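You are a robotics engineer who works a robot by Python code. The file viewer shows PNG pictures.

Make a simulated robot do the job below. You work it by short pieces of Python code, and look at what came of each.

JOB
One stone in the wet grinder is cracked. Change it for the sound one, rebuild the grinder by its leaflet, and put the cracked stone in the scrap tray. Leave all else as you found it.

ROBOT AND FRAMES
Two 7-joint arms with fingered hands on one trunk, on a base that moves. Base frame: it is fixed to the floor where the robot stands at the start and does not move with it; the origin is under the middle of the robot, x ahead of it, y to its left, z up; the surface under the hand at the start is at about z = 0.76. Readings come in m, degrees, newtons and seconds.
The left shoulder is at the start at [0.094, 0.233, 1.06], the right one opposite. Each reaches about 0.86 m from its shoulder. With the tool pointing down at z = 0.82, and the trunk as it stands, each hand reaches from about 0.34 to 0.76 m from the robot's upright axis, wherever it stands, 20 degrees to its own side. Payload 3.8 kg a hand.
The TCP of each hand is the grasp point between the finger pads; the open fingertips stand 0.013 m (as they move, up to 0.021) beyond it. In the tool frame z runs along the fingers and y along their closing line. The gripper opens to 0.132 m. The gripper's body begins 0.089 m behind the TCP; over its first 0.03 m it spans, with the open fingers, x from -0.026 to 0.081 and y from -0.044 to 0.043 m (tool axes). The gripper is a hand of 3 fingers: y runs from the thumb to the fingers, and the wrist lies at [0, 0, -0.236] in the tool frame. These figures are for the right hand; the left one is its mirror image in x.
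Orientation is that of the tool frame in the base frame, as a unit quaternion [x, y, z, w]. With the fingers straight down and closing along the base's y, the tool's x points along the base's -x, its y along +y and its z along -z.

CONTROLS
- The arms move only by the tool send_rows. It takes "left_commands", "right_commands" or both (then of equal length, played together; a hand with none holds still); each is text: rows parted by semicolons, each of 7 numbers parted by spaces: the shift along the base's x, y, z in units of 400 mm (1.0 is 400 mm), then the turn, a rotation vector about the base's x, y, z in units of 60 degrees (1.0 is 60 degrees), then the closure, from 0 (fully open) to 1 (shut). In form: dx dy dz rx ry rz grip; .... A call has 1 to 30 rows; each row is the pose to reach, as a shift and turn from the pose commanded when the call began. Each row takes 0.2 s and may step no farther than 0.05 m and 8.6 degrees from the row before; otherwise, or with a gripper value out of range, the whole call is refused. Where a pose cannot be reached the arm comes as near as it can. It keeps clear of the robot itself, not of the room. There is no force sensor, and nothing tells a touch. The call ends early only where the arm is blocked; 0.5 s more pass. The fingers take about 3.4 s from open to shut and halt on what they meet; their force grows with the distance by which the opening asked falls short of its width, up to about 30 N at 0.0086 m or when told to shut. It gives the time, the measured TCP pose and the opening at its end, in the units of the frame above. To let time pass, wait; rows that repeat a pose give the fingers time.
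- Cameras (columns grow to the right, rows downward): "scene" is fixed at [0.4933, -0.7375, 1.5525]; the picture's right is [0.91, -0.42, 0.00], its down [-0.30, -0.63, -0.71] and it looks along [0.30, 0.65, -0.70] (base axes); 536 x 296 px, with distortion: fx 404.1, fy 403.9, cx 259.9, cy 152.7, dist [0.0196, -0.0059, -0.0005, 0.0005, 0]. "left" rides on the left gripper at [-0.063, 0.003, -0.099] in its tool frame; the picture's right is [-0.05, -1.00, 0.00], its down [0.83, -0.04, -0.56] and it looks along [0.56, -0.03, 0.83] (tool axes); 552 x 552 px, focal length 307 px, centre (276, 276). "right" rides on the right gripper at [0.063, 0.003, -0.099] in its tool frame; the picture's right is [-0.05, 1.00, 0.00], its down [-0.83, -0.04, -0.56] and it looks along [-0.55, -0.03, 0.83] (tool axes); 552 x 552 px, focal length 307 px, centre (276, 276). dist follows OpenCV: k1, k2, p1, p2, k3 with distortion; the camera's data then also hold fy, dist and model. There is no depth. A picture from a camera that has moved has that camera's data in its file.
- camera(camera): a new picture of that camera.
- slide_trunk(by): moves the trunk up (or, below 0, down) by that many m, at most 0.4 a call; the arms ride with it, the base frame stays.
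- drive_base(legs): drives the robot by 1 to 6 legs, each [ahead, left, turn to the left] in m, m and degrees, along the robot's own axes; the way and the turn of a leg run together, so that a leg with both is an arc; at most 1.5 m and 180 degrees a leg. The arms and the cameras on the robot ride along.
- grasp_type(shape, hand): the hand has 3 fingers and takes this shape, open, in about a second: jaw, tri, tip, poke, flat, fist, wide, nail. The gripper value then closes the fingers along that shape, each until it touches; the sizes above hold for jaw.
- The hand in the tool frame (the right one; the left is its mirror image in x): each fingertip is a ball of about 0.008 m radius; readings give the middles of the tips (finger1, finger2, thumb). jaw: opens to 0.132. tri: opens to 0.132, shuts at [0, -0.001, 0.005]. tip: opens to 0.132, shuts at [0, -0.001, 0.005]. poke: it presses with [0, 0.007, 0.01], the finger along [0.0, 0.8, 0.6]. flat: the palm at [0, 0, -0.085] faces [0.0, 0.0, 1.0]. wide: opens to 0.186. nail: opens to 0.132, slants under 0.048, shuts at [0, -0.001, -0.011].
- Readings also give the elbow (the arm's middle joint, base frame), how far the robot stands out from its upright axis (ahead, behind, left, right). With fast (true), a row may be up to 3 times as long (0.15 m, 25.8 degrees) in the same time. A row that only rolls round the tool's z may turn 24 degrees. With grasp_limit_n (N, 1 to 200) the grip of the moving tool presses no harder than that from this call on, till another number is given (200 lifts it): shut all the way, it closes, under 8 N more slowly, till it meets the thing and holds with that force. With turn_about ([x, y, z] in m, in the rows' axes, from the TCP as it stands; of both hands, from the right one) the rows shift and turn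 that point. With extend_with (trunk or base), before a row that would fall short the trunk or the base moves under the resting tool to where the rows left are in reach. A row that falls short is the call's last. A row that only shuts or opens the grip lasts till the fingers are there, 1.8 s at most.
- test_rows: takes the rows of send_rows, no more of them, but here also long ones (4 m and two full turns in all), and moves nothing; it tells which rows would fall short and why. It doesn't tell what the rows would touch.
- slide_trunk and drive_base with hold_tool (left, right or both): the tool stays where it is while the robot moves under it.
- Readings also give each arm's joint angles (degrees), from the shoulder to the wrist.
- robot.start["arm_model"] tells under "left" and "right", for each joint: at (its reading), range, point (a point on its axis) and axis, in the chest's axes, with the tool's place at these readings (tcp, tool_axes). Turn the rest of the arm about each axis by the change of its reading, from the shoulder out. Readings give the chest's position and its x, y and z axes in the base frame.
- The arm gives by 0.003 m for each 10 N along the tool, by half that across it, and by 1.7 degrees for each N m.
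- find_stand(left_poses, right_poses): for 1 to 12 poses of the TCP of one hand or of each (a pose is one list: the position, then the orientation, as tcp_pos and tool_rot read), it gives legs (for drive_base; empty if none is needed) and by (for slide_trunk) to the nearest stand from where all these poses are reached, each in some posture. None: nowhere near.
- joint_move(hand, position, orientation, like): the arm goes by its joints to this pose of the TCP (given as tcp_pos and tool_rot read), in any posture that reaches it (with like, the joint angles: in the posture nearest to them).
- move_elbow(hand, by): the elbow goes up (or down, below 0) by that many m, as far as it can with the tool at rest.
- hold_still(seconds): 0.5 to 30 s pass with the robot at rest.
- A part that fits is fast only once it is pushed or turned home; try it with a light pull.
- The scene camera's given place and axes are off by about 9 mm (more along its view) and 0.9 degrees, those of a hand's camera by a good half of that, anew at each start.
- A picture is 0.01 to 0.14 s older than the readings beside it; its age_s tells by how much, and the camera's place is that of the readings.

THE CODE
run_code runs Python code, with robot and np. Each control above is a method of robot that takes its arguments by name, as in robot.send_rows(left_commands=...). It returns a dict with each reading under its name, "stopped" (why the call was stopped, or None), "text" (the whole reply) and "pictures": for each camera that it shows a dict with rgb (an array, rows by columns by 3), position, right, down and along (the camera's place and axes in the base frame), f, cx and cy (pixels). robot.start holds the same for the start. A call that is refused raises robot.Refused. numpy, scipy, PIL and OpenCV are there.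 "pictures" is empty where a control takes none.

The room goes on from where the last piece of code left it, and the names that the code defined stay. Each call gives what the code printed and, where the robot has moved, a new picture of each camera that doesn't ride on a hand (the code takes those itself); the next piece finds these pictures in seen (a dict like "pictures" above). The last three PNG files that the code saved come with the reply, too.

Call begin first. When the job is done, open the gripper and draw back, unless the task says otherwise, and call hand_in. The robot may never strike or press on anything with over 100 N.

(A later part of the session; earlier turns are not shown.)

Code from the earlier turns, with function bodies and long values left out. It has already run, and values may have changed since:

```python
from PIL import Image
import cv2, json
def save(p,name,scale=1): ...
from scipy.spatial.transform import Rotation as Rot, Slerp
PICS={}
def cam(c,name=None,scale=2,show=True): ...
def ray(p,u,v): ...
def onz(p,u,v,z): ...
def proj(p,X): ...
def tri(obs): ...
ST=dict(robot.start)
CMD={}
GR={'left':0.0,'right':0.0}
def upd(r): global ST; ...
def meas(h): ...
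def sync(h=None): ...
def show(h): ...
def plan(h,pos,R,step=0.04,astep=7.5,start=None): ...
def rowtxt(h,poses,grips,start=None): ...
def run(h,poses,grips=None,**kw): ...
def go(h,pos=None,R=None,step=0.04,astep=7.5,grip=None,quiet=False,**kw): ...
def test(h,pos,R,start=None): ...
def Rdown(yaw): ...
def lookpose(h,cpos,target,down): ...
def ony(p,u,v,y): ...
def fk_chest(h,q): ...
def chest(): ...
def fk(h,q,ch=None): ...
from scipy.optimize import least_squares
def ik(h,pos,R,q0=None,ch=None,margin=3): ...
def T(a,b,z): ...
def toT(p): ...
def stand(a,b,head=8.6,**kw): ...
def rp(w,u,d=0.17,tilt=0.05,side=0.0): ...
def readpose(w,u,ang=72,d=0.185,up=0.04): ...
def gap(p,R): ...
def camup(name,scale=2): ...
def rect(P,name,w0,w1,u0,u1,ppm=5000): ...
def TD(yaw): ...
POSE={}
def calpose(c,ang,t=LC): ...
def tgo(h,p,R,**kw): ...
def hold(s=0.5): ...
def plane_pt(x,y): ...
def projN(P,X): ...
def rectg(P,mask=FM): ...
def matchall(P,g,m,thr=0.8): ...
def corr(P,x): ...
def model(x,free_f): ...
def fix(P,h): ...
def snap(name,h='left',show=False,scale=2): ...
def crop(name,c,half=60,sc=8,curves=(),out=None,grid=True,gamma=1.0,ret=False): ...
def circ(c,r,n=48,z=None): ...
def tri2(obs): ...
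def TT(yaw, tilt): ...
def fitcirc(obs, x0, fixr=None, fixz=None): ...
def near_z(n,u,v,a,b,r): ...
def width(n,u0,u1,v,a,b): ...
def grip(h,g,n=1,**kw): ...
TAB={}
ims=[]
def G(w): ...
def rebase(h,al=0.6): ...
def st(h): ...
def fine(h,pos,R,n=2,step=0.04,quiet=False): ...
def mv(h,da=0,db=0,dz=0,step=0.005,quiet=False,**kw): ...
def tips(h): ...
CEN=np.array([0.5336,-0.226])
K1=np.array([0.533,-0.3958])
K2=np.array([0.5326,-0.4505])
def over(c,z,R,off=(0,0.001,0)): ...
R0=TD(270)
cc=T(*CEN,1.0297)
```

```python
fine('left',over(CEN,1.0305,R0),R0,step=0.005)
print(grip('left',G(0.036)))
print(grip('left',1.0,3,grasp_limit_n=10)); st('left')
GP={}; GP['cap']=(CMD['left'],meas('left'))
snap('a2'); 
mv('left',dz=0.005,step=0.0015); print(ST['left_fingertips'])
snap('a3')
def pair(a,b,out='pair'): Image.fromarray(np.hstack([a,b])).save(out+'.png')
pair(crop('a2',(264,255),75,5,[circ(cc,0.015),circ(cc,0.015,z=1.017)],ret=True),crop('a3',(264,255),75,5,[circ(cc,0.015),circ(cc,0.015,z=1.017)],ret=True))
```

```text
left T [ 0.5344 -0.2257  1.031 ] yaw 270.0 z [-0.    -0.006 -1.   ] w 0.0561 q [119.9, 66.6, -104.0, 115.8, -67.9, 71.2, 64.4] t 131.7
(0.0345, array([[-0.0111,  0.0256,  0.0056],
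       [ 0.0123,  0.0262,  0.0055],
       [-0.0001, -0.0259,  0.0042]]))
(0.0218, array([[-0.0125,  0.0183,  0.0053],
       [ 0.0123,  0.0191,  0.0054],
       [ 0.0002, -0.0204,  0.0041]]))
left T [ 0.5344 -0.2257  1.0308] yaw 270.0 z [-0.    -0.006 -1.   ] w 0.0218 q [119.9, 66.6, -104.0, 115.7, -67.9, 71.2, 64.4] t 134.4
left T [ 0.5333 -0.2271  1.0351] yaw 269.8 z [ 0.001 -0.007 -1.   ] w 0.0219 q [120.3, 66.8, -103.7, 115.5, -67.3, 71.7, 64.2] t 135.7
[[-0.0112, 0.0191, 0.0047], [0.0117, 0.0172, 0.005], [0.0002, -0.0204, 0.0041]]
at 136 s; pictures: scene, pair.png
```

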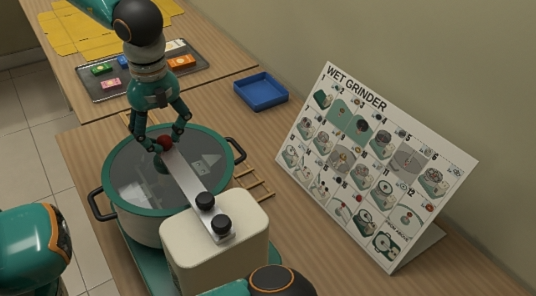

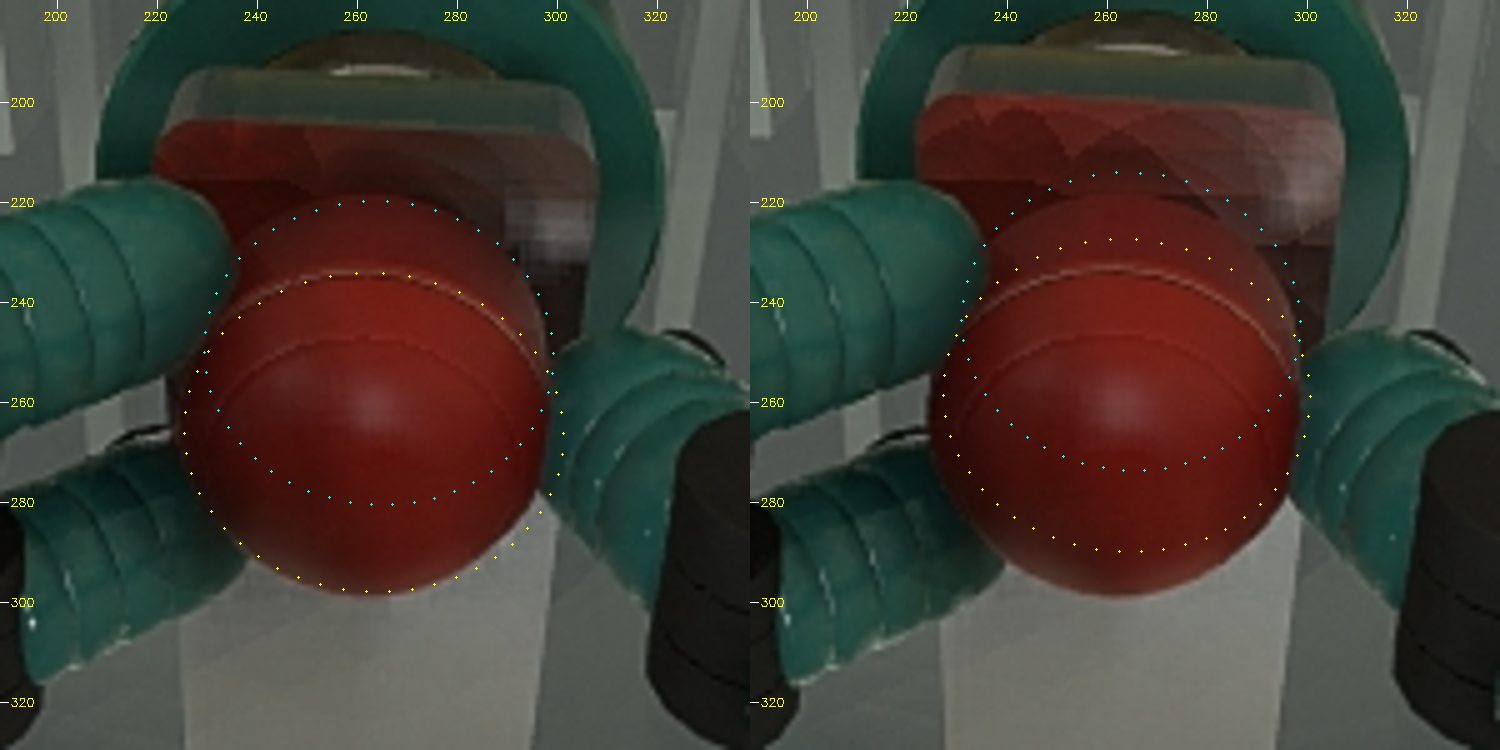

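```python
mv('left',dz=0.025,step=0.003); mv('left',dz=0.03,step=0.01)
go('left',T(0.535,-0.17,1.09),R0,quiet=True); snap('a4'); crop('a4',T(*CEN,1.02),50,8,[circ(T(*CEN,1.0168),0.008)])
go('left',T(0.45,0.10,1.09),R0,quiet=True)
tgo('left',T(0.44,0.17,0.93),R0); snap('t1',show=True)
tgo('left',T(0.42,0.20,0.85),R0); snap('t2',show=True)
```

```text
left T [ 0.5332 -0.2259  1.0605] yaw 269.9 z [ 0.002 -0.006 -1.   ] w 0.0216 q [122.2, 67.6, -102.0, 114.4, -64.8, 74.9, 63.1] t 137.8
left T [ 0.5344 -0.2266  1.0914] yaw 269.9 z [ 0.001 -0.004 -1.   ] w 0.0216 q [125.4, 68.2, -101.4, 112.4, -61.4, 78.1, 61.4] t 139.1
left pos [0.4087 0.2358 0.9295] x [ 0.145 -0.989  0.004] y [-0.989 -0.145 -0.001] z [ 0.002 -0.004 -1.   ] w 0.0221 q [103.7, 114.6, -119.0, 102.8, -77.4, 66.4, 1.3] elb [0.1412, 0.1755, 1.2803]
left pos [0.3836 0.2621 0.8488] x [ 0.148 -0.989  0.006] y [-0.989 -0.148  0.   ] z [ 0.    -0.006 -1.   ] w 0.0215 q [93.1, 108.6, -126.2, 96.8, -72.7, 49.2, -5.8] elb [0.1657, 0.1789, 1.2695]
at 145 s; pictures: scene, a4_c.png, t1.png, t2.png
```

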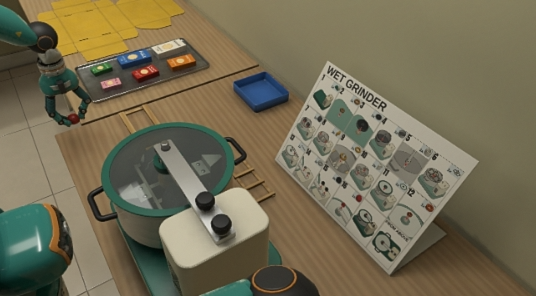

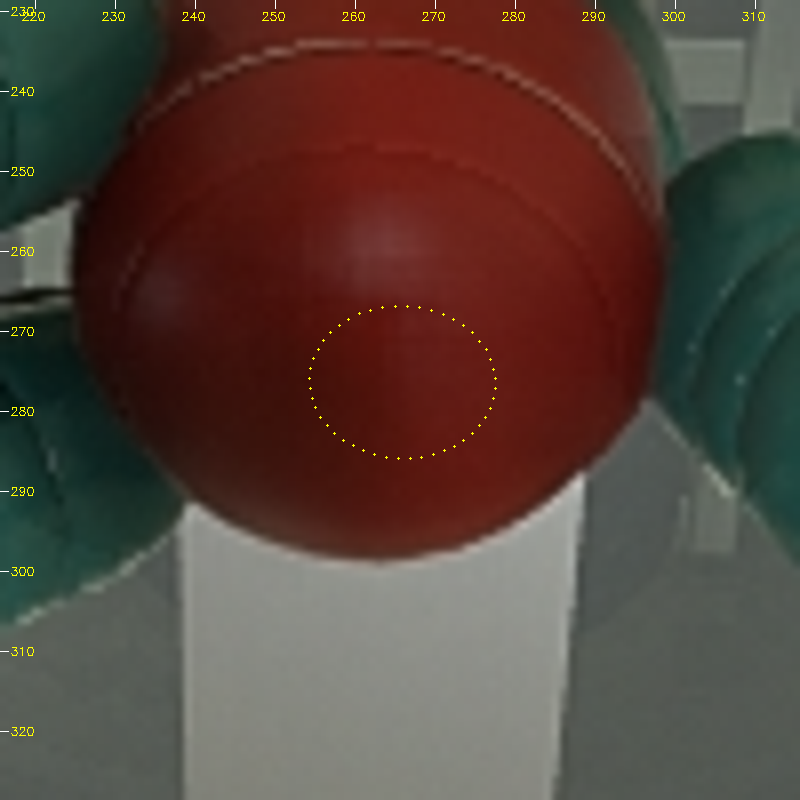

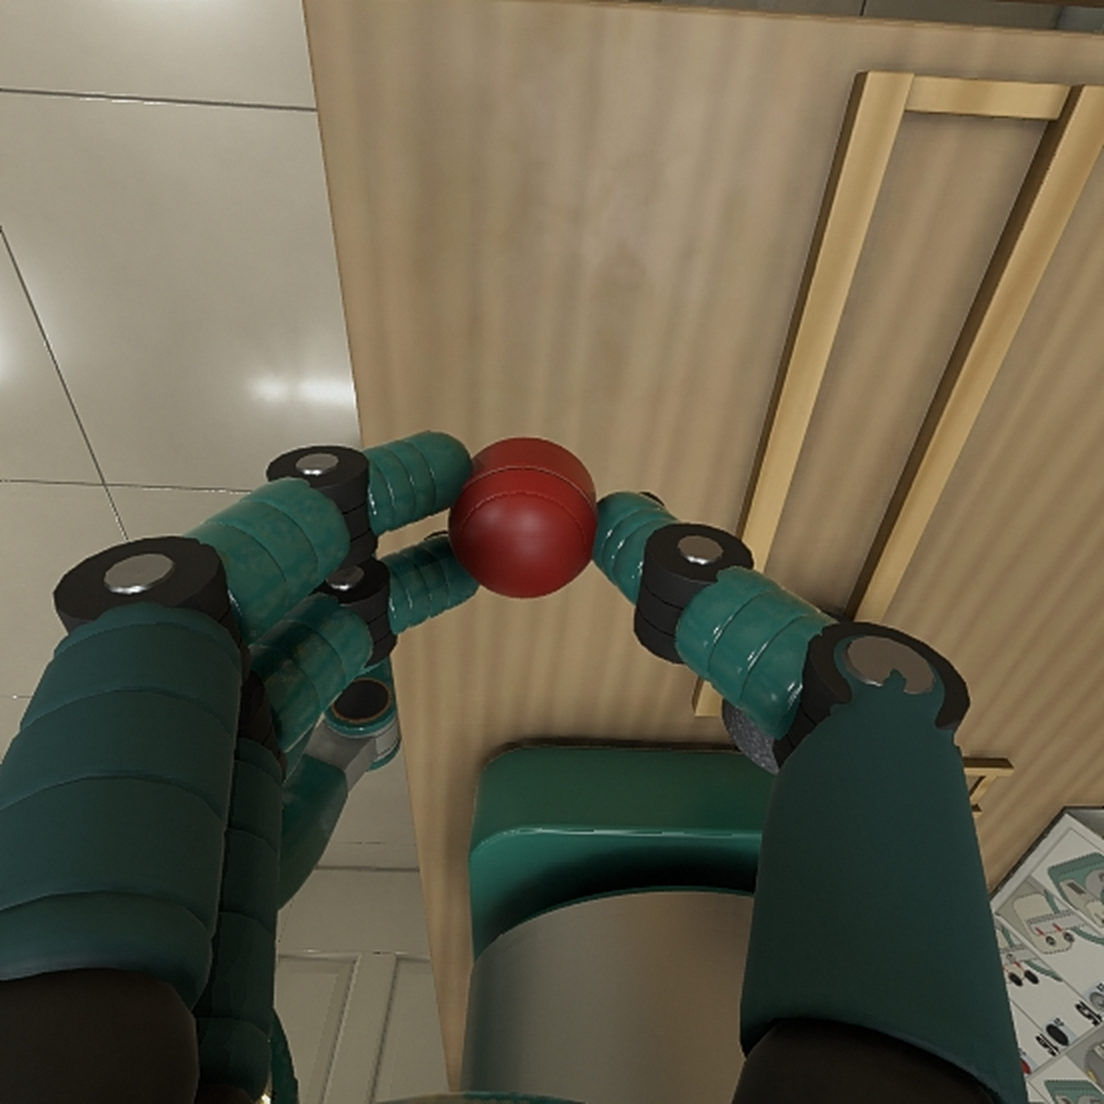

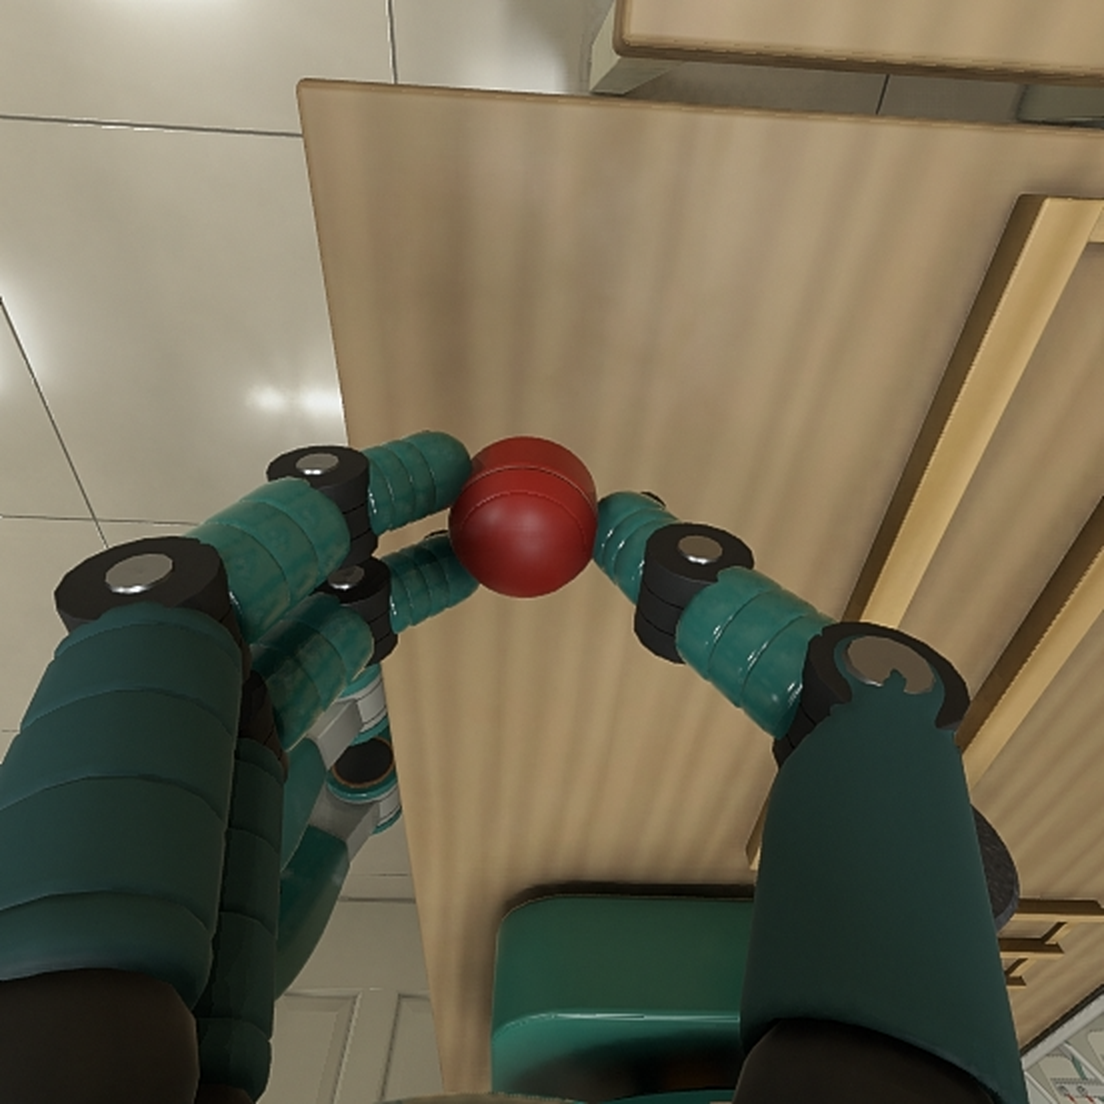

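```python
print('corner',tri2([('t2',301,81),('l1',320,525),('left',272,614)]))
print('rack foot',tri2([('t1',857,73),('t2',1019,196)]))
print('rack top',tri2([('t1',869,72),('t2',1047,197),('l1',250,288)]))
for z in (0.757,0.76,0.763):
    print(z,toT(onz(PICS['t2'],1019/2,196/2,z)),toT(onz(PICS['t1'],857/2,73/2,z)),toT(onz(PICS['t2'],301/2,81/2,z)),toT(onz(PICS['t2'],346/2,440/2,z)),toT(onz(PICS['t1'],360/2,440/2,z)))
print(ST['chest position'],ST['trunk travel left (down, up)'])
```

```text
corner (array([0.3596, 0.2739, 0.7619]), [[-0.2, -0.8], [0.8, -0.2], [-0.9, 0.2]])
rack foot (array([0.5446, 0.2586, 0.7668]), [[-0.2, 0.3], [0.4, -0.4]])
rack top (array([0.5585, 0.2612, 0.7559]), [[8.0, -1.5], [0.8, -6.6], [3.9, 2.3]])
0.757 [0.5512 0.2579 0.757 ] [0.5487 0.2594 0.757 ] [0.3582 0.2736 0.757 ] [0.3558 0.1757 0.757 ] [0.3551 0.1106 0.757 ]
0.76 [0.5492 0.258  0.76  ] [0.5476 0.2592 0.76  ] [0.3592 0.2735 0.76  ] [0.3568 0.1771 0.76  ] [0.356 0.112 0.76 ]
0.763 [0.5472 0.2581 0.763 ] [0.5464 0.2589 0.763 ] [0.3601 0.2734 0.763 ] [0.3579 0.1785 0.763 ] [0.357  0.1134 0.763 ]
[0.1821, -0.3749, 1.1812] [-0.479, 0.002]
at 145 s; pictures: none, as the robot has not moved
```

```python
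PK={'cap':(0.41,0.225)}
fine('left',over(PK['cap'],0.79,R0),R0,step=0.02)
def probe(h,n,dz=-0.001,roi=(225,215,300,300),bg=(200,60,400,190)):
    prev=None
    for i in range(n):
        mv(h,dz=dz,quiet=True); P=snap('pr',h); g=cv2.cvtColor(P['rgb'],cv2.COLOR_RGB2GRAY).astype(np.float32)
        s=''
        if prev is not None:
            for (x0,y0,x1,y1) in (roi,bg):
                Wm=np.eye(2,3,dtype=np.float32)
                try:
                    _,Wm=cv2.findTransformECC(prev[y0:y1,x0:x1],g[y0:y1,x0:x1],Wm,cv2.MOTION_TRANSLATION,(3,50,1e-5),None,3); s+=' (%.2f %.2f)'%(Wm[0,2],Wm[1,2])
                except cv2.error: s+=' (fail)'
        prev=g
        print('cmd %.4f meas %.4f w %.4f'%(CMD[h][0][2],ST[h+'_tcp_pos'][2],ST[h+'_gripper_width']),s)
mv('left',dz=-0.008)
probe('left',8,roi=(240,215,285,260),bg=(20,20,200,140))
snap('t3',show=True)
```

```text
left T [0.4108 0.2241 0.7919] yaw 270.3 z [ 0.005  0.004 -1.   ] w 0.0227 q [80.2, 100.8, -125.8, 88.9, -63.8, 37.7, -13.1] t 147.2
left T [0.4109 0.2234 0.7835] yaw 270.3 z [ 0.004  0.001 -1.   ] w 0.0227 q [79.0, 99.6, -125.8, 88.2, -62.8, 36.5, -13.6] t 147.9
cmd 0.7810 meas 0.7827 w 0.0227 
cmd 0.7800 meas 0.7808 w 0.0227  (-0.06 0.00) (-0.60 0.16)
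cmd 0.7790 meas 0.7798 w 0.0228  (0.06 0.07) (-0.26 0.06)
cmd 0.7780 meas 0.7791 w 0.0229  (0.41 0.59) (-0.33 0.14)
cmd 0.7770 meas 0.7774 w 0.0229  (-0.04 0.04) (0.64 -0.30)
cmd 0.7760 meas 0.7753 w 0.0229  (-0.07 0.08) (0.07 0.12)
cmd 0.7750 meas 0.7751 w 0.0229  (-0.08 0.11) (-0.16 1.51)
cmd 0.7740 meas 0.7741 w 0.0231  (-0.00 0.22) (-0.18 -0.10)
at 152 s; pictures: scene, t3.png
```

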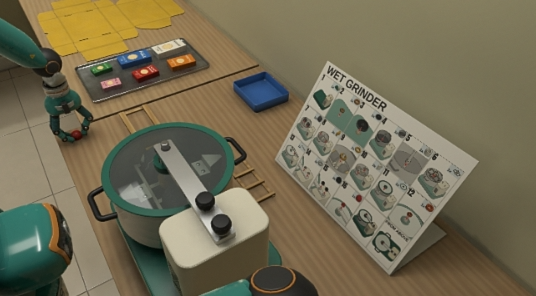

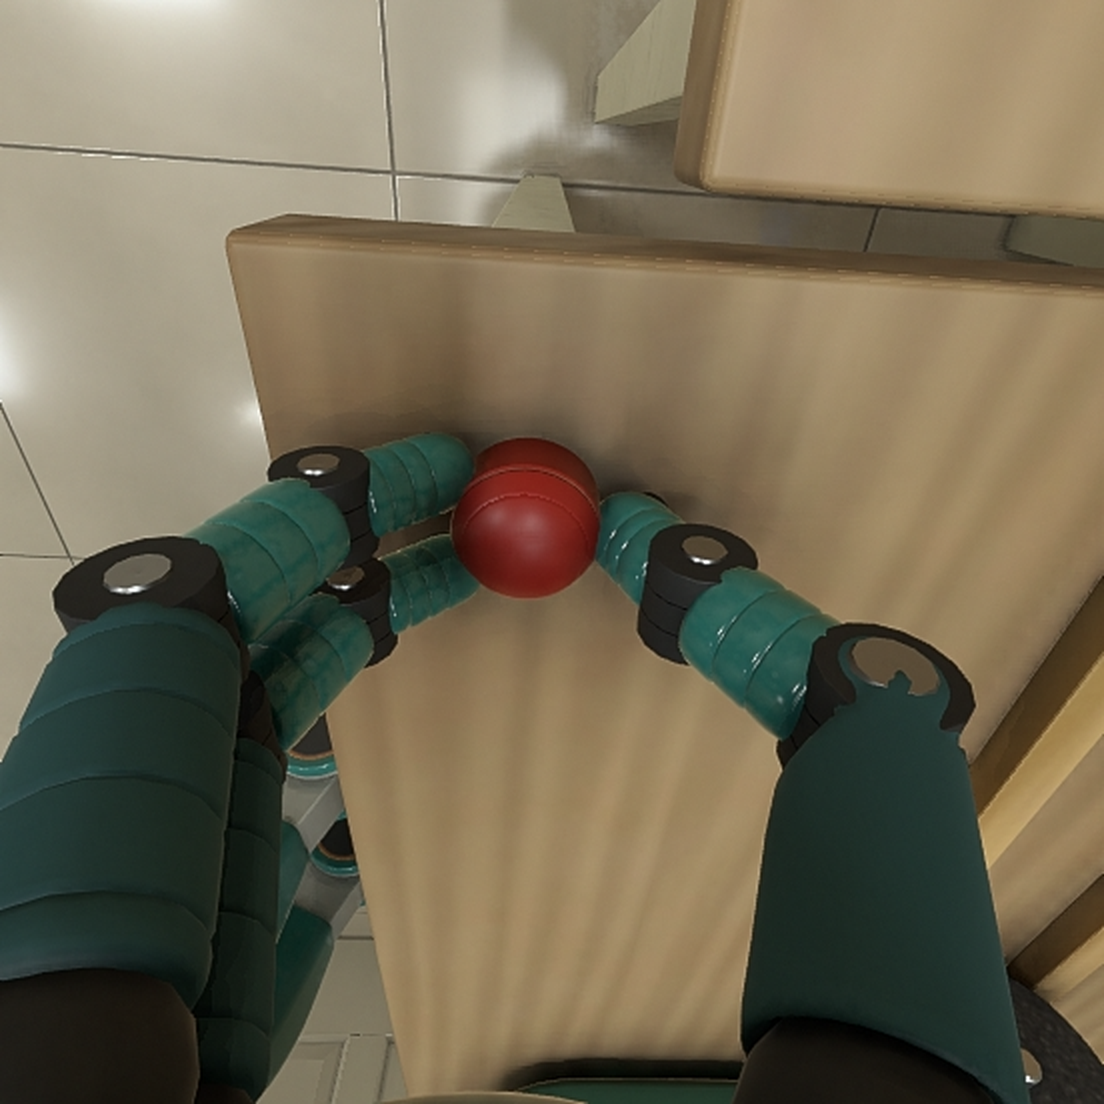

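```python
for z in (0.757,0.76,0.763,0.766):
    print(z,'edge',[round(toT(onz(PICS[n],u/2-.25,v/2-.25,z))[0],4) for n,u,v in [('t3',266,440),('t2',346,440),('t1',360,440),('l3',303,100),('l2',684,800)]],
      'end',[round(toT(onz(PICS[n],u/2-.25,v/2-.25,z))[1],4) for n,u,v in [('t3',700,262),('t2',500,91),('t1',900,16),('l1',290,440)]],
      'rack',[round(toT(onz(PICS[n],u/2-.25,v/2-.25,z))[0],4) for n,u,v in [('t3',1050,648),('t2',925,428),('t1',797,380),('l3',590,100)]])
a=crop('t3',(264,255),75,5,ret=True); b=crop('t2',(264,255),75,5,ret=True); pair(b,a)
print(ST['left_fingertips'])
```

```text
0.757 edge [np.float64(0.3552), np.float64(0.3557), np.float64(0.3549), np.float64(0.3547), np.float64(0.3562)] end [np.float64(0.2737), np.float64(0.2742), np.float64(0.2753), np.float64(0.2768)] rack [np.float64(0.5508), np.float64(0.5519), np.float64(0.5572), np.float64(0.5448)]
0.76 edge [np.float64(0.3566), np.float64(0.3567), np.float64(0.3558), np.float64(0.3557), np.float64(0.3557)] end [np.float64(0.2741), np.float64(0.2741), np.float64(0.2749), np.float64(0.2753)] rack [np.float64(0.5473), np.float64(0.5499), np.float64(0.556), np.float64(0.5447)]
0.763 edge [np.float64(0.358), np.float64(0.3577), np.float64(0.3568), np.float64(0.3566), np.float64(0.3553)] end [np.float64(0.2746), np.float64(0.2739), np.float64(0.2744), np.float64(0.2738)] rack [np.float64(0.5438), np.float64(0.5479), np.float64(0.5547), np.float64(0.5446)]
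0.766 edge [np.float64(0.3594), np.float64(0.3587), np.float64(0.3577), np.float64(0.3576), np.float64(0.3548)] end [np.float64(0.275), np.float64(0.2738), np.float64(0.274), np.float64(0.2724)] rack [np.float64(0.5403), np.float64(0.5459), np.float64(0.5535), np.float64(0.5445)]
[[-0.0117, 0.0177, 0.005], [0.0117, 0.0172, 0.005], [0.0005, -0.0209, 0.0044]]
at 152 s; pictures: pair.png
```

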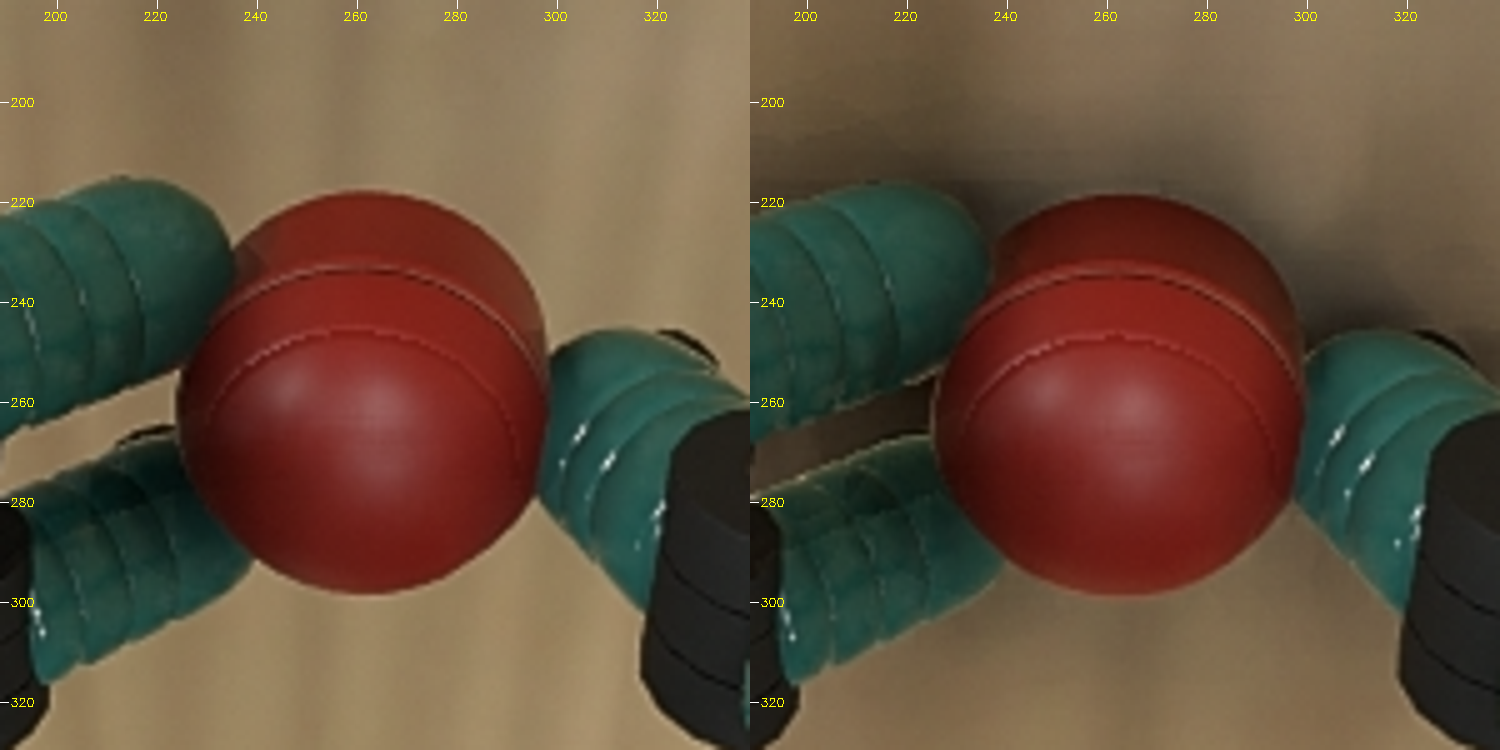

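```python
mv('left',dz=0.0005,quiet=True)
print(grip('left',G(0.05),2)); snap('t4')
PP={}; PP['cap']=(CMD['left'],meas('left'))
mv('left',dz=0.04,step=0.008); snap('t5')
mv('left',da=0.03,db=-0.04,dz=0.02,step=0.02); snap('t6')
c=T(*PK['cap'],0.774)
pair(crop('t4',c,60,6,[circ(c,0.015)],ret=True),crop('t6',c,60,6,[circ(c,0.015)],ret=True))
```

```text
(0.0511, array([[-0.0117,  0.0344,  0.0046],
       [ 0.0118,  0.0336,  0.0046],
       [-0.0007, -0.0336,  0.0039]]))
left T [0.4109 0.2234 0.8158] yaw 270.3 z [ 0.004  0.001 -1.   ] w 0.0506 q [82.5, 104.6, -123.5, 91.2, -67.0, 42.3, -11.6] t 155.8
left T [0.4412 0.1857 0.8348] yaw 270.3 z [ 0.005  0.004 -1.   ] w 0.0506 q [86.5, 104.0, -120.3, 96.5, -73.9, 47.1, -0.6] t 157.0
at 157 s; pictures: scene, pair.png
```

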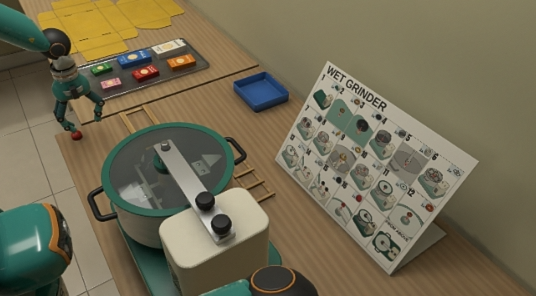

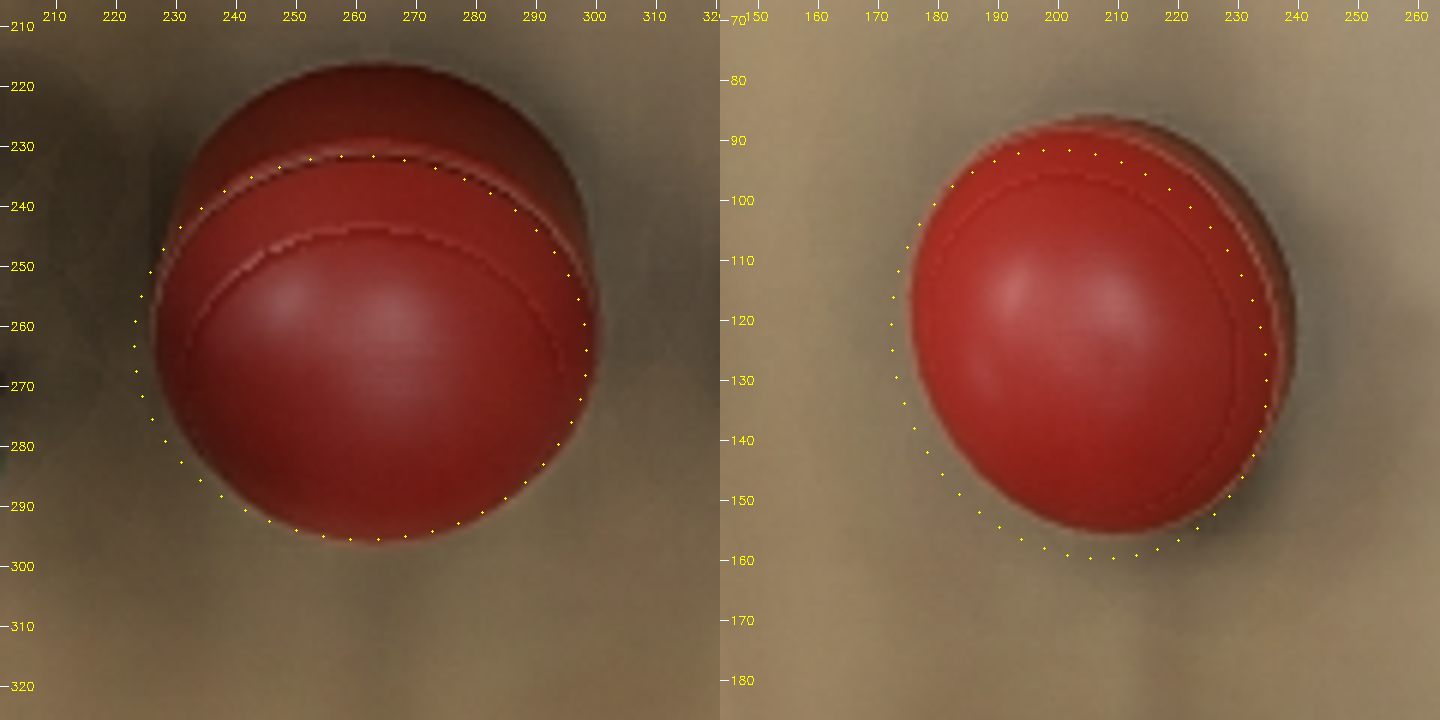

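```python
ZT=0.760
def travel(h,pos,R,zs=1.085,step=0.045):
    p=CMD[h][0].copy(); pos=np.array(pos,float); ps=[]; cur=CMD[h]
    for q,Rq in ((np.r_[p[:2],max(zs,p[2])],cur[1]),(np.r_[pos[:2],max(zs,pos[2])],R),(pos,R)):
        if np.linalg.norm(q-cur[0])<1e-4 and (Rq*cur[1].inv()).magnitude()<1e-3: continue
        ps+=plan(h,q,Rq,step,7.5,start=cur); ps+=[(q,Rq)]; cur=(q,Rq)
    return run(h,ps)
grip('left',G(0.055))
travel('left',over(K1,1.065,R0),R0); fine('left',over(K1,1.06,R0),R0)
snap('b1'); c1=T(*K1,1.041)
crop('b1',c1,100,5,[circ(c1,0.0127),circ(T(*K2,1.041),0.0127),circ(T(*CEN,1.0168),0.008)])
```

```text
left T [ 0.5341 -0.3964  1.0589] yaw 269.9 z [-0.    -0.006 -1.   ] w 0.0552 q [118.5, 40.5, -88.5, 99.7, -66.0, 79.2, 79.5] t 164.4
at 164 s; pictures: scene, b1_c.png
```

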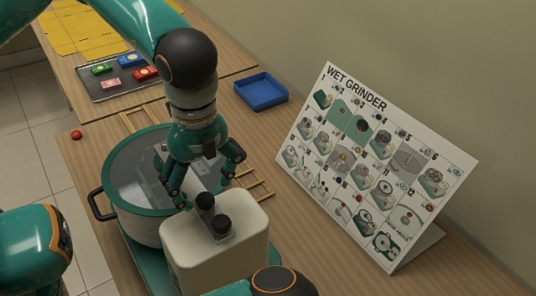

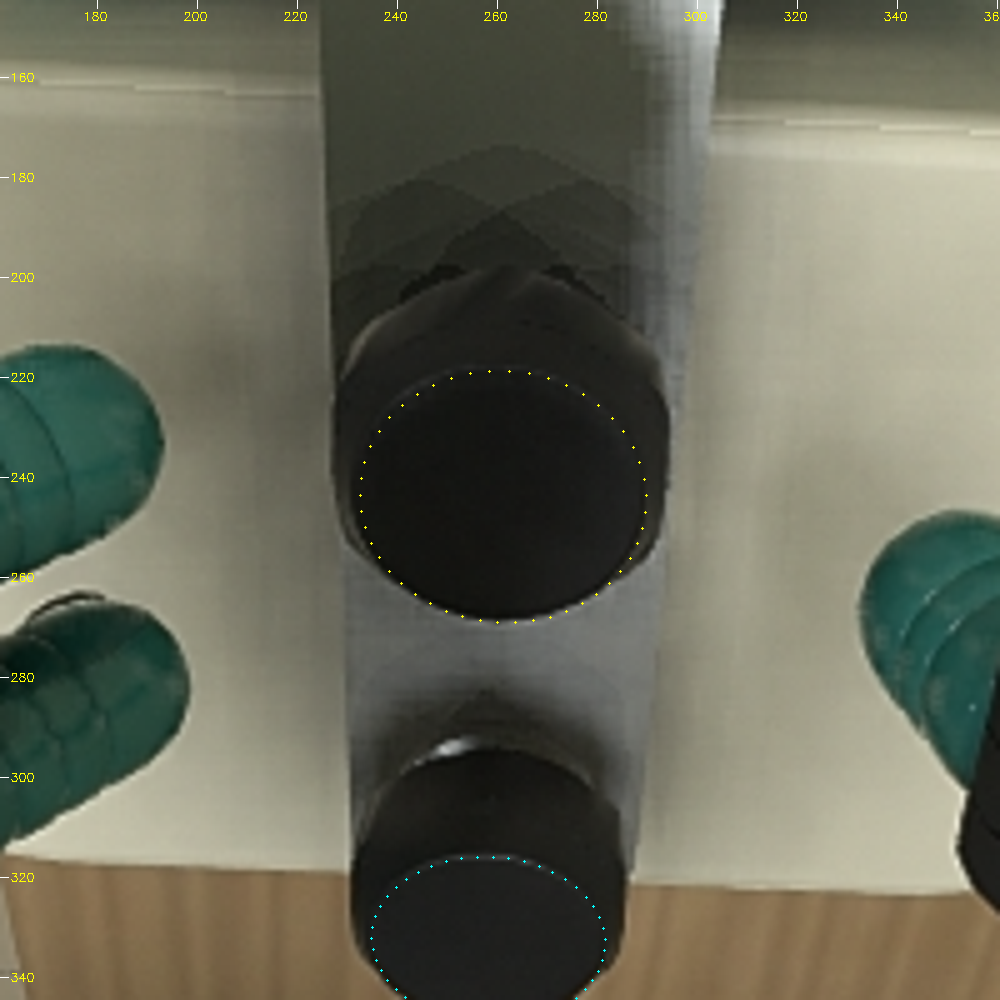

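```python
fine('left',over(K1,1.0345,R0),R0,step=0.006)
print(grip('left',G(0.038)))
print(grip('left',1.0,3,grasp_limit_n=10)); st('left')
GP['k1']=(CMD['left'],meas('left'))
snap('b2'); 
mv('left',dz=0.005,step=0.0015); print(ST['left_fingertips'])
snap('b3')
pair(crop('b2',(264,255),75,5,[circ(c1,0.0127)],ret=True,gamma=0.6),crop('b3',(264,255),75,5,[circ(c1,0.0127)],ret=True,gamma=0.6))
```

```text
left T [ 0.5337 -0.3954  1.0344] yaw 270.1 z [-0.004 -0.001 -1.   ] w 0.0552 q [116.5, 39.6, -89.9, 100.8, -68.3, 77.1, 81.0] t 167.0
(0.0368, array([[-0.0124,  0.027 ,  0.0038],
       [ 0.0118,  0.0267,  0.0047],
       [ 0.    , -0.0283,  0.0038]]))
(0.0253, array([[-0.0125,  0.0199,  0.0051],
       [ 0.0121,  0.0208,  0.0048],
       [ 0.0003, -0.0207,  0.004 ]]))
left T [ 0.534  -0.3952  1.0344] yaw 270.1 z [-0.003  0.    -1.   ] w 0.0253 q [116.5, 39.7, -90.0, 101.0, -68.5, 77.0, 81.0] t 170.4
left T [ 0.5331 -0.3943  1.0343] yaw 270.1 z [-0.004  0.002 -1.   ] w 0.0242 q [116.7, 39.8, -89.9, 101.1, -68.3, 77.2, 81.1] t 171.5
[[-0.0125, 0.0199, 0.0051], [0.0121, 0.0208, 0.0048], [0.0004, -0.0224, 0.0045]]
at 171 s; pictures: scene, pair.png
```

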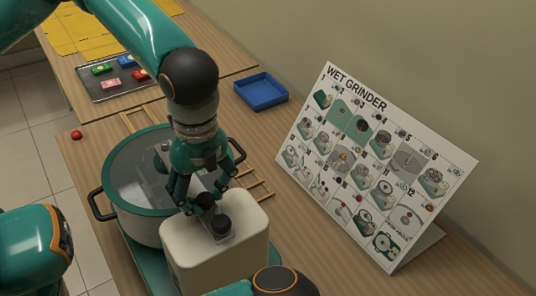

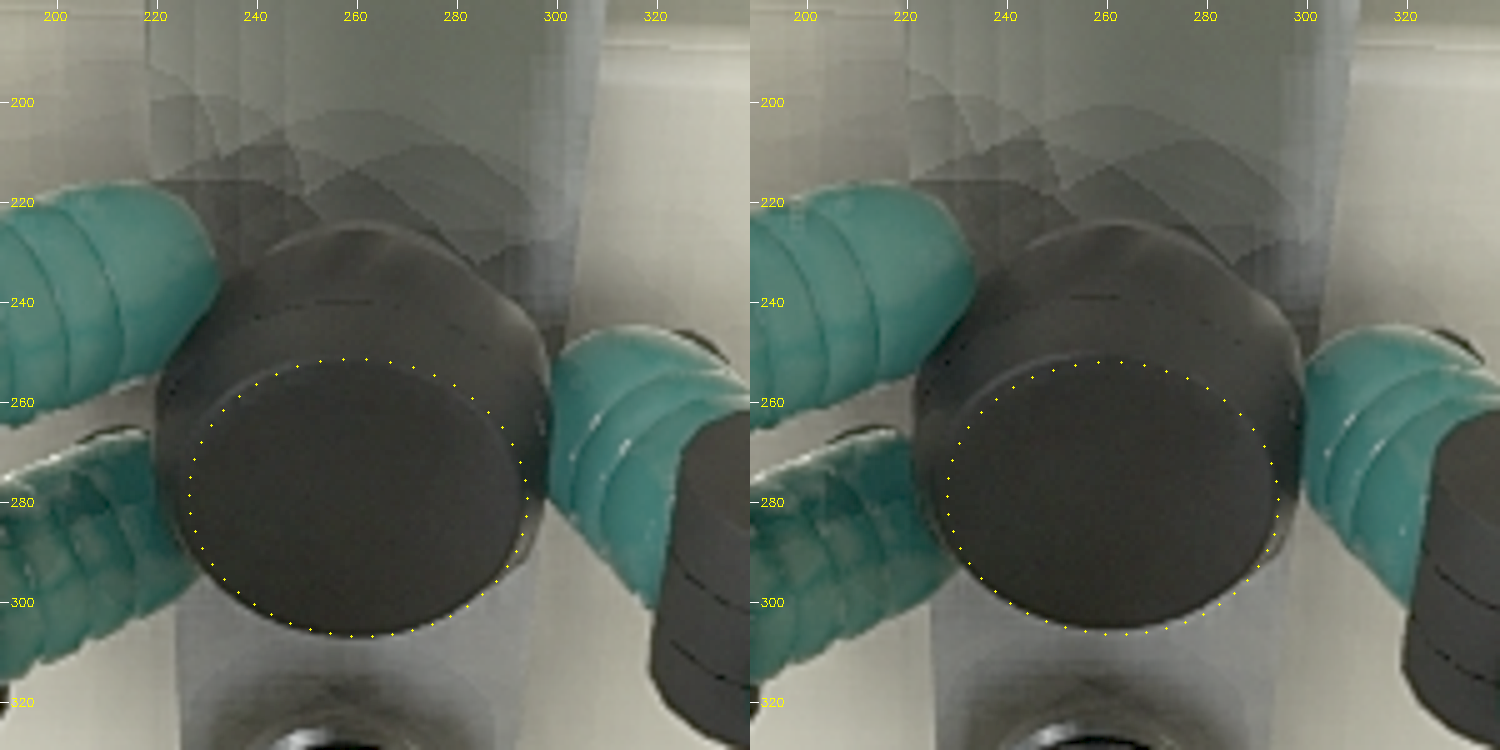

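```python
mv('left',dz=-0.0045,step=0.002)
def turn(h,c,deg,dz=0,astep=5,**kw):
    p0,Rr=CMD[h]; c=T(c[0],c[1],0); n=int(np.ceil(abs(deg)/astep)); ps=[]
    for i in range(1,n+1):
        Q=Rot.from_euler('z',deg*i/n,degrees=True); ps.append((c+Q.apply(p0-c)+[0,0,dz*i/n],Q*Rr))
    ok=run(h,ps,**kw); st(h); return ok
snap('b4')
turn('left',K1,25,astep=4,grasp_limit_n=15); snap('b5',show=True)
pair(crop('b4',(264,255),75,5,[circ(c1,0.0127)],ret=True,gamma=0.6),crop('b5',(264,255),75,5,[circ(c1,0.0127)],ret=True,gamma=0.6))
```

```text
left T [ 0.5333 -0.3946  1.0338] yaw 270.1 z [-0.003  0.    -1.   ] w 0.0241 q [116.5, 39.7, -89.9, 101.1, -68.5, 77.0, 81.1] t 172.2
left T [ 0.5334 -0.3941  1.0336] yaw 294.9 z [-0.007  0.    -1.   ] w 0.024 q [118.5, 39.6, -92.5, 100.8, -66.5, 75.3, 104.8] t 173.9
at 174 s; pictures: scene, b5.png, pair.png
```

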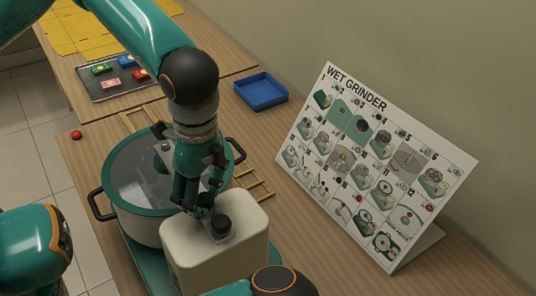

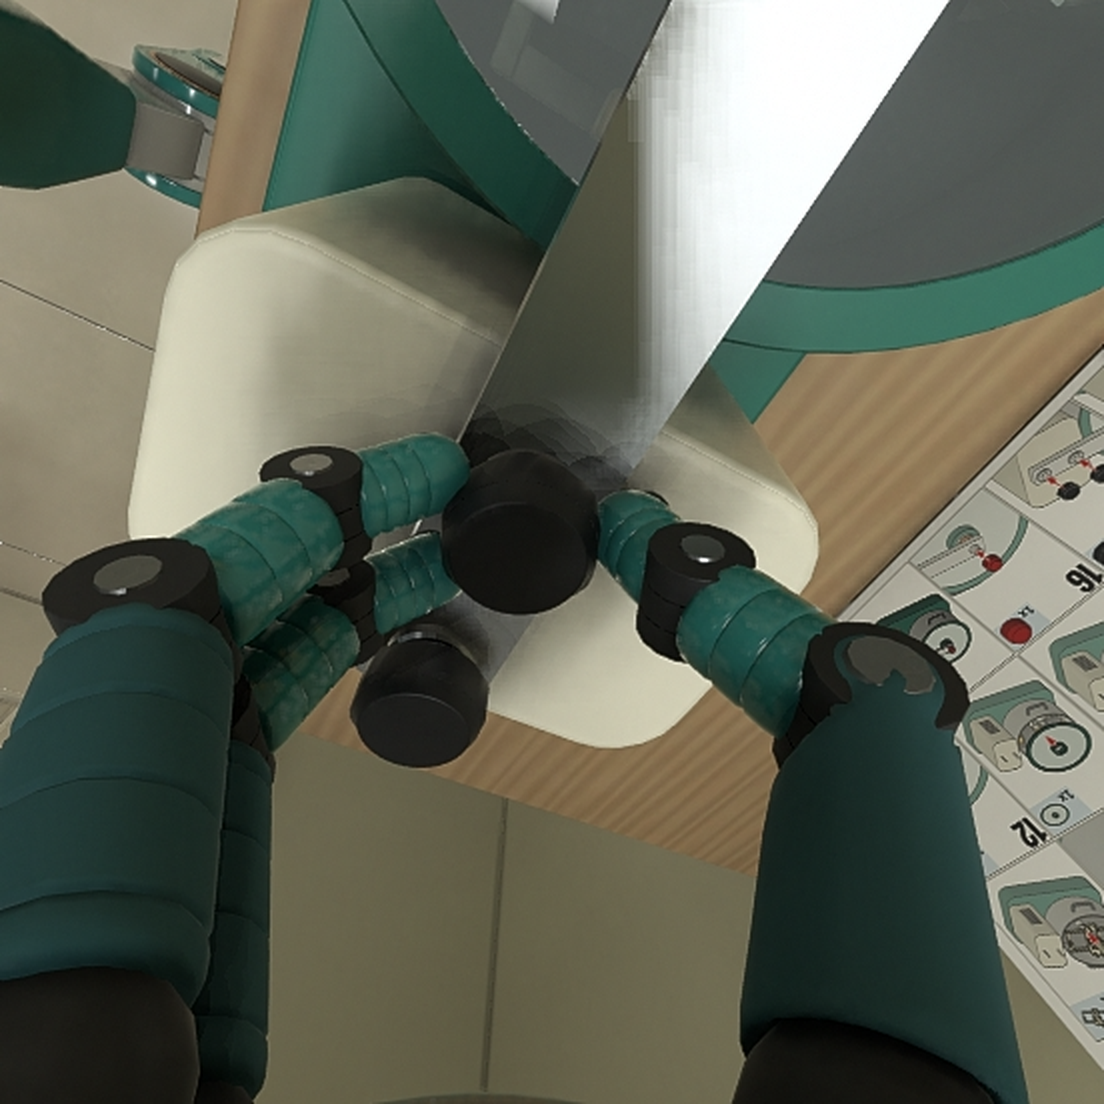

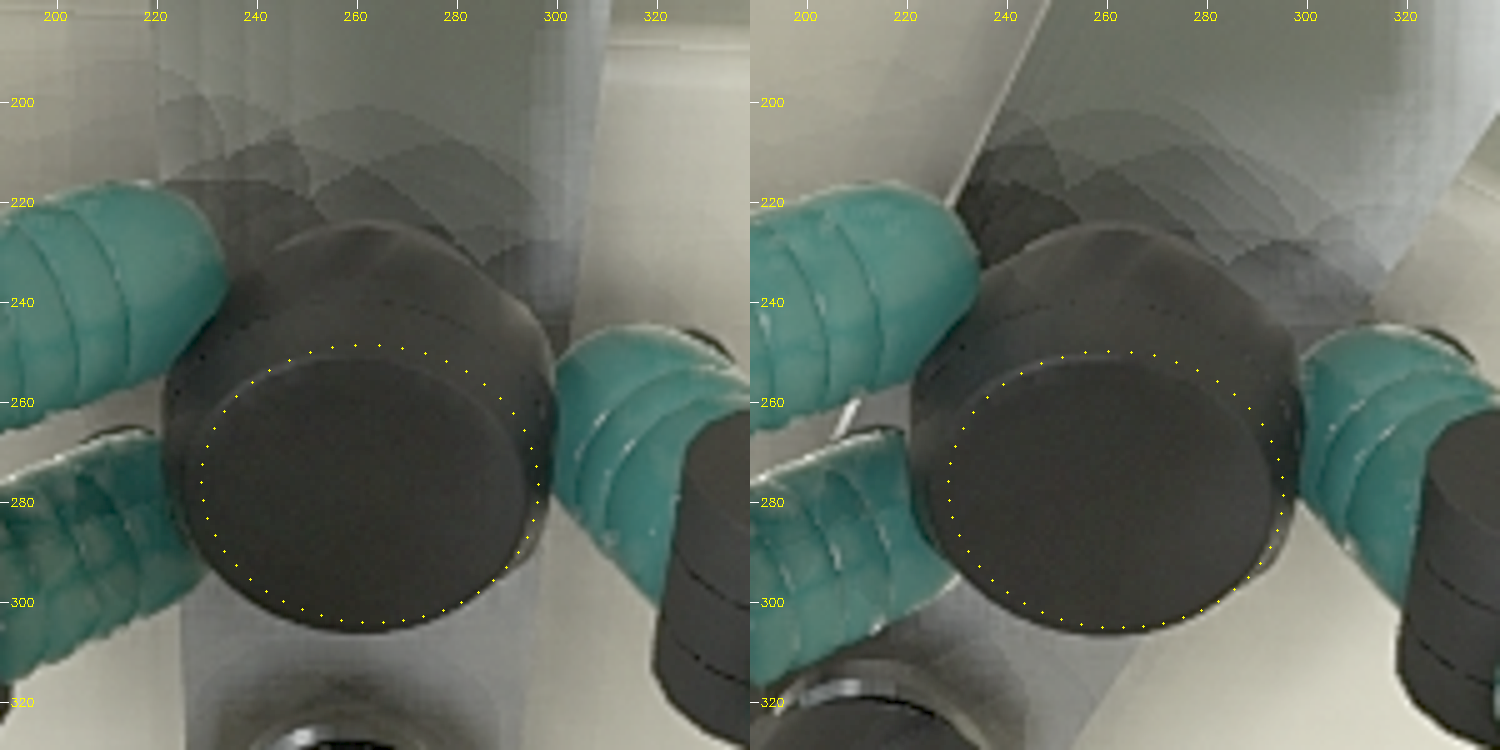

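```python
def intool(n,u,v,axis,val):
    h,p,R=POSE[n]; o,d=ray(PICS[n],u,v); o=R.inv().apply(o-p); d=R.inv().apply(d); return o+d*(val-o[axis])/d[axis]
print('distal',intool('b5',311/2,463/2,0,-0.0215),'r',intool('b5',260/2,468/2,0,-0.0215),'prox',intool('b5',127/2,574/2,0,-0.024),intool('b5',44/2,595/2,0,-0.024))
print('thumb',intool('b5',704/2,547/2,0,-0.0095),intool('b5',890/2,660/2,0,-0.012))
turn('left',K1,5,astep=4)
mv('left',dz=0.003,step=0.0015); snap('b6')
mv('left',dz=-0.003,step=0.0015)
```

```text
distal [-0.0215  0.0341 -0.0169] r [-0.0215  0.041  -0.0193] prox [-0.024   0.0428 -0.0497] [-0.024   0.0488 -0.0538]
thumb [-0.0095 -0.0292 -0.0176] [-0.012  -0.0467 -0.046 ]
left T [ 0.5332 -0.3935  1.0344] yaw 300.2 z [ 0.003 -0.002 -1.   ] w 0.024 q [119.0, 39.8, -93.1, 101.3, -66.5, 74.4, 110.1] t 174.6
left T [ 0.5333 -0.3934  1.0349] yaw 300.2 z [ 0.001 -0.003 -1.   ] w 0.0239 q [119.1, 39.9, -93.0, 101.3, -66.4, 74.5, 110.0] t 175.1
left T [ 0.5333 -0.3934  1.0344] yaw 300.1 z [ 0.001 -0.003 -1.   ] w 0.024 q [118.9, 39.9, -93.0, 101.4, -66.5, 74.4, 110.0] t 175.8
at 176 s; pictures: scene
```

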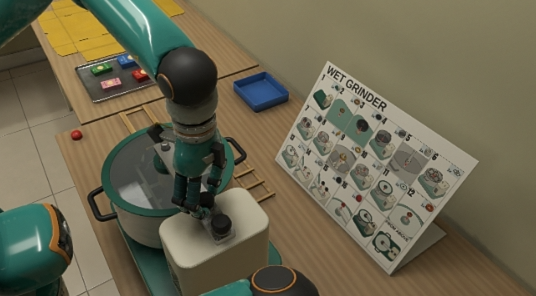

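```python
def stroke(c,z,y0,y1,lift=0.0015,lim=15,name=None):
    h='left'
    grip(h,G(0.038),1)
    R=TD(y0); go(h,over(c,z,R),R,quiet=True); rebase(h,0.4); go(h,over(c,z,R),R,quiet=True)
    if name: snap(name)
    w,_=grip(h,1.0,2,grasp_limit_n=lim); z0=ST[h+'_tcp_pos'][2]
    turn(h,c,y1-y0,dz=lift,astep=7.5)
    z1=ST[h+'_tcp_pos'][2]
    mv(h,dz=0.002,quiet=True); z2=ST[h+'_tcp_pos'][2]; w2=ST[h+'_gripper_width']
    mv(h,dz=-0.002,quiet=True)
    print('w %.4f->%.4f z0 %.4f z1 %.4f pull %.4f'%(w,w2,z0,z1,z2)); return z2-z0
ims=[]
for i in range(3):
    d=stroke(K1,1.0345,215,305,name='u%d'%i); ims.append(crop('u%d'%i,(264,255),62,4,[circ(c1,0.0127)],ret=True,gamma=0.6))
    if d>0.0028: break
Image.fromarray(np.hstack(ims)).save('pair.png')
```

```text
left T [ 0.5332 -0.3943  1.035 ] yaw 305.3 z [-0.004 -0.002 -1.   ] w 0.0245 q [119.6, 39.7, -94.0, 100.9, -65.6, 73.9, 114.7] t 184.5
w 0.0245->0.0241 z0 1.0339 z1 1.0350 pull 1.0354
left T [ 0.5337 -0.3946  1.0361] yaw 305.3 z [-0.007  0.004 -1.   ] w 0.0261 q [119.5, 39.6, -93.5, 100.7, -65.6, 74.6, 114.7] t 194.1
w 0.0262->0.0261 z0 1.0347 z1 1.0361 pull 1.0363
left T [ 0.533  -0.3944  1.0352] yaw 305.5 z [-0.004  0.005 -1.   ] w 0.0263 q [119.4, 39.3, -93.9, 100.5, -65.6, 74.4, 114.6] t 203.5
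w 0.0263->0.0262 z0 1.0333 z1 1.0352 pull 1.0356
at 204 s; pictures: scene, pair.png
```

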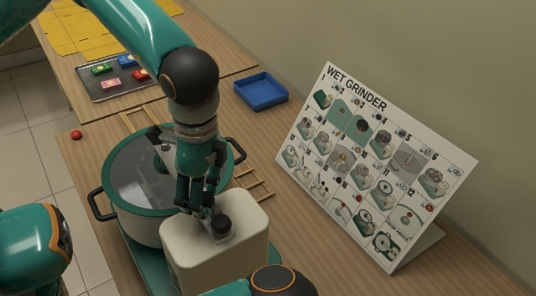

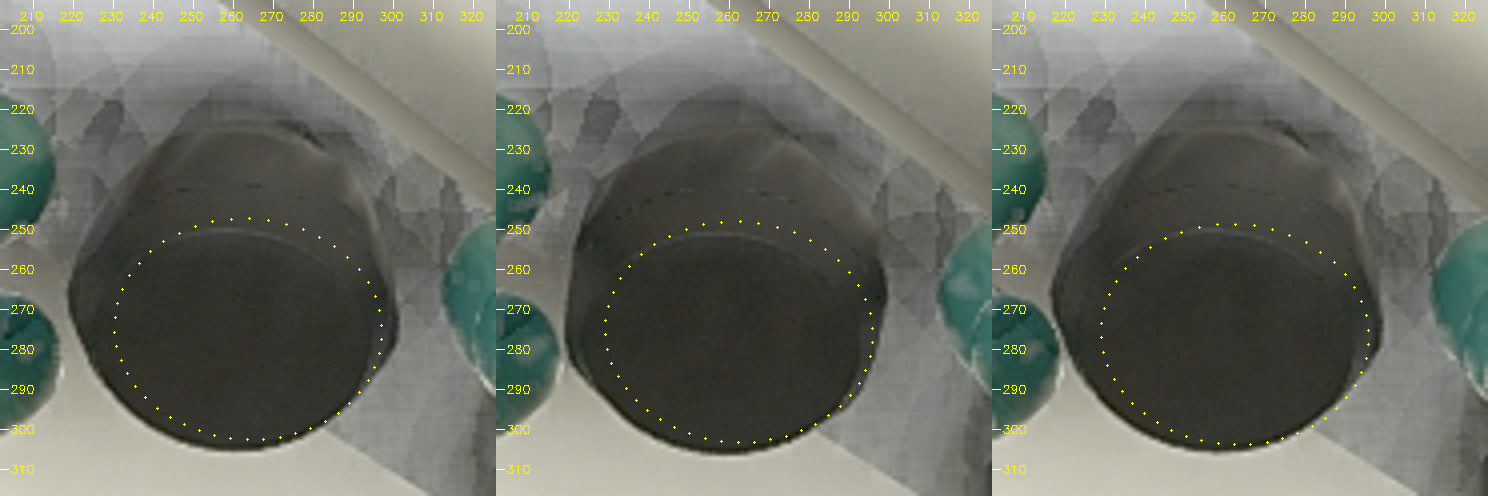

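```python
grip('left',G(0.038),1)
mv('left',dz=0.04,step=0.01)
grip('left',0,2)
Rv=TT(300,30)
go('left',T(0.50,-0.385,1.10),Rv,quiet=True); fine('left',POSE['v2'][1],POSE['v2'][2]); snap('v3')
pair(crop('v2',(290,235),62,6,ret=True,gamma=0.6),crop('v3',(290,235),62,6,ret=True,gamma=0.6))
```

```text
left T [ 0.5333 -0.3955  1.0763] yaw 305.3 z [-0.003  0.002 -1.   ] w 0.0381 q [122.3, 40.6, -91.3, 98.6, -62.1, 78.7, 112.8] t 207.0
left T [ 0.4982 -0.3855  1.073 ] yaw 300.1 z [ 0.246 -0.434 -0.866] w 0.1316 q [117.3, 63.4, -89.4, 131.9, -86.9, 49.1, 126.7] t 211.1
at 211 s; pictures: scene, pair.png
```

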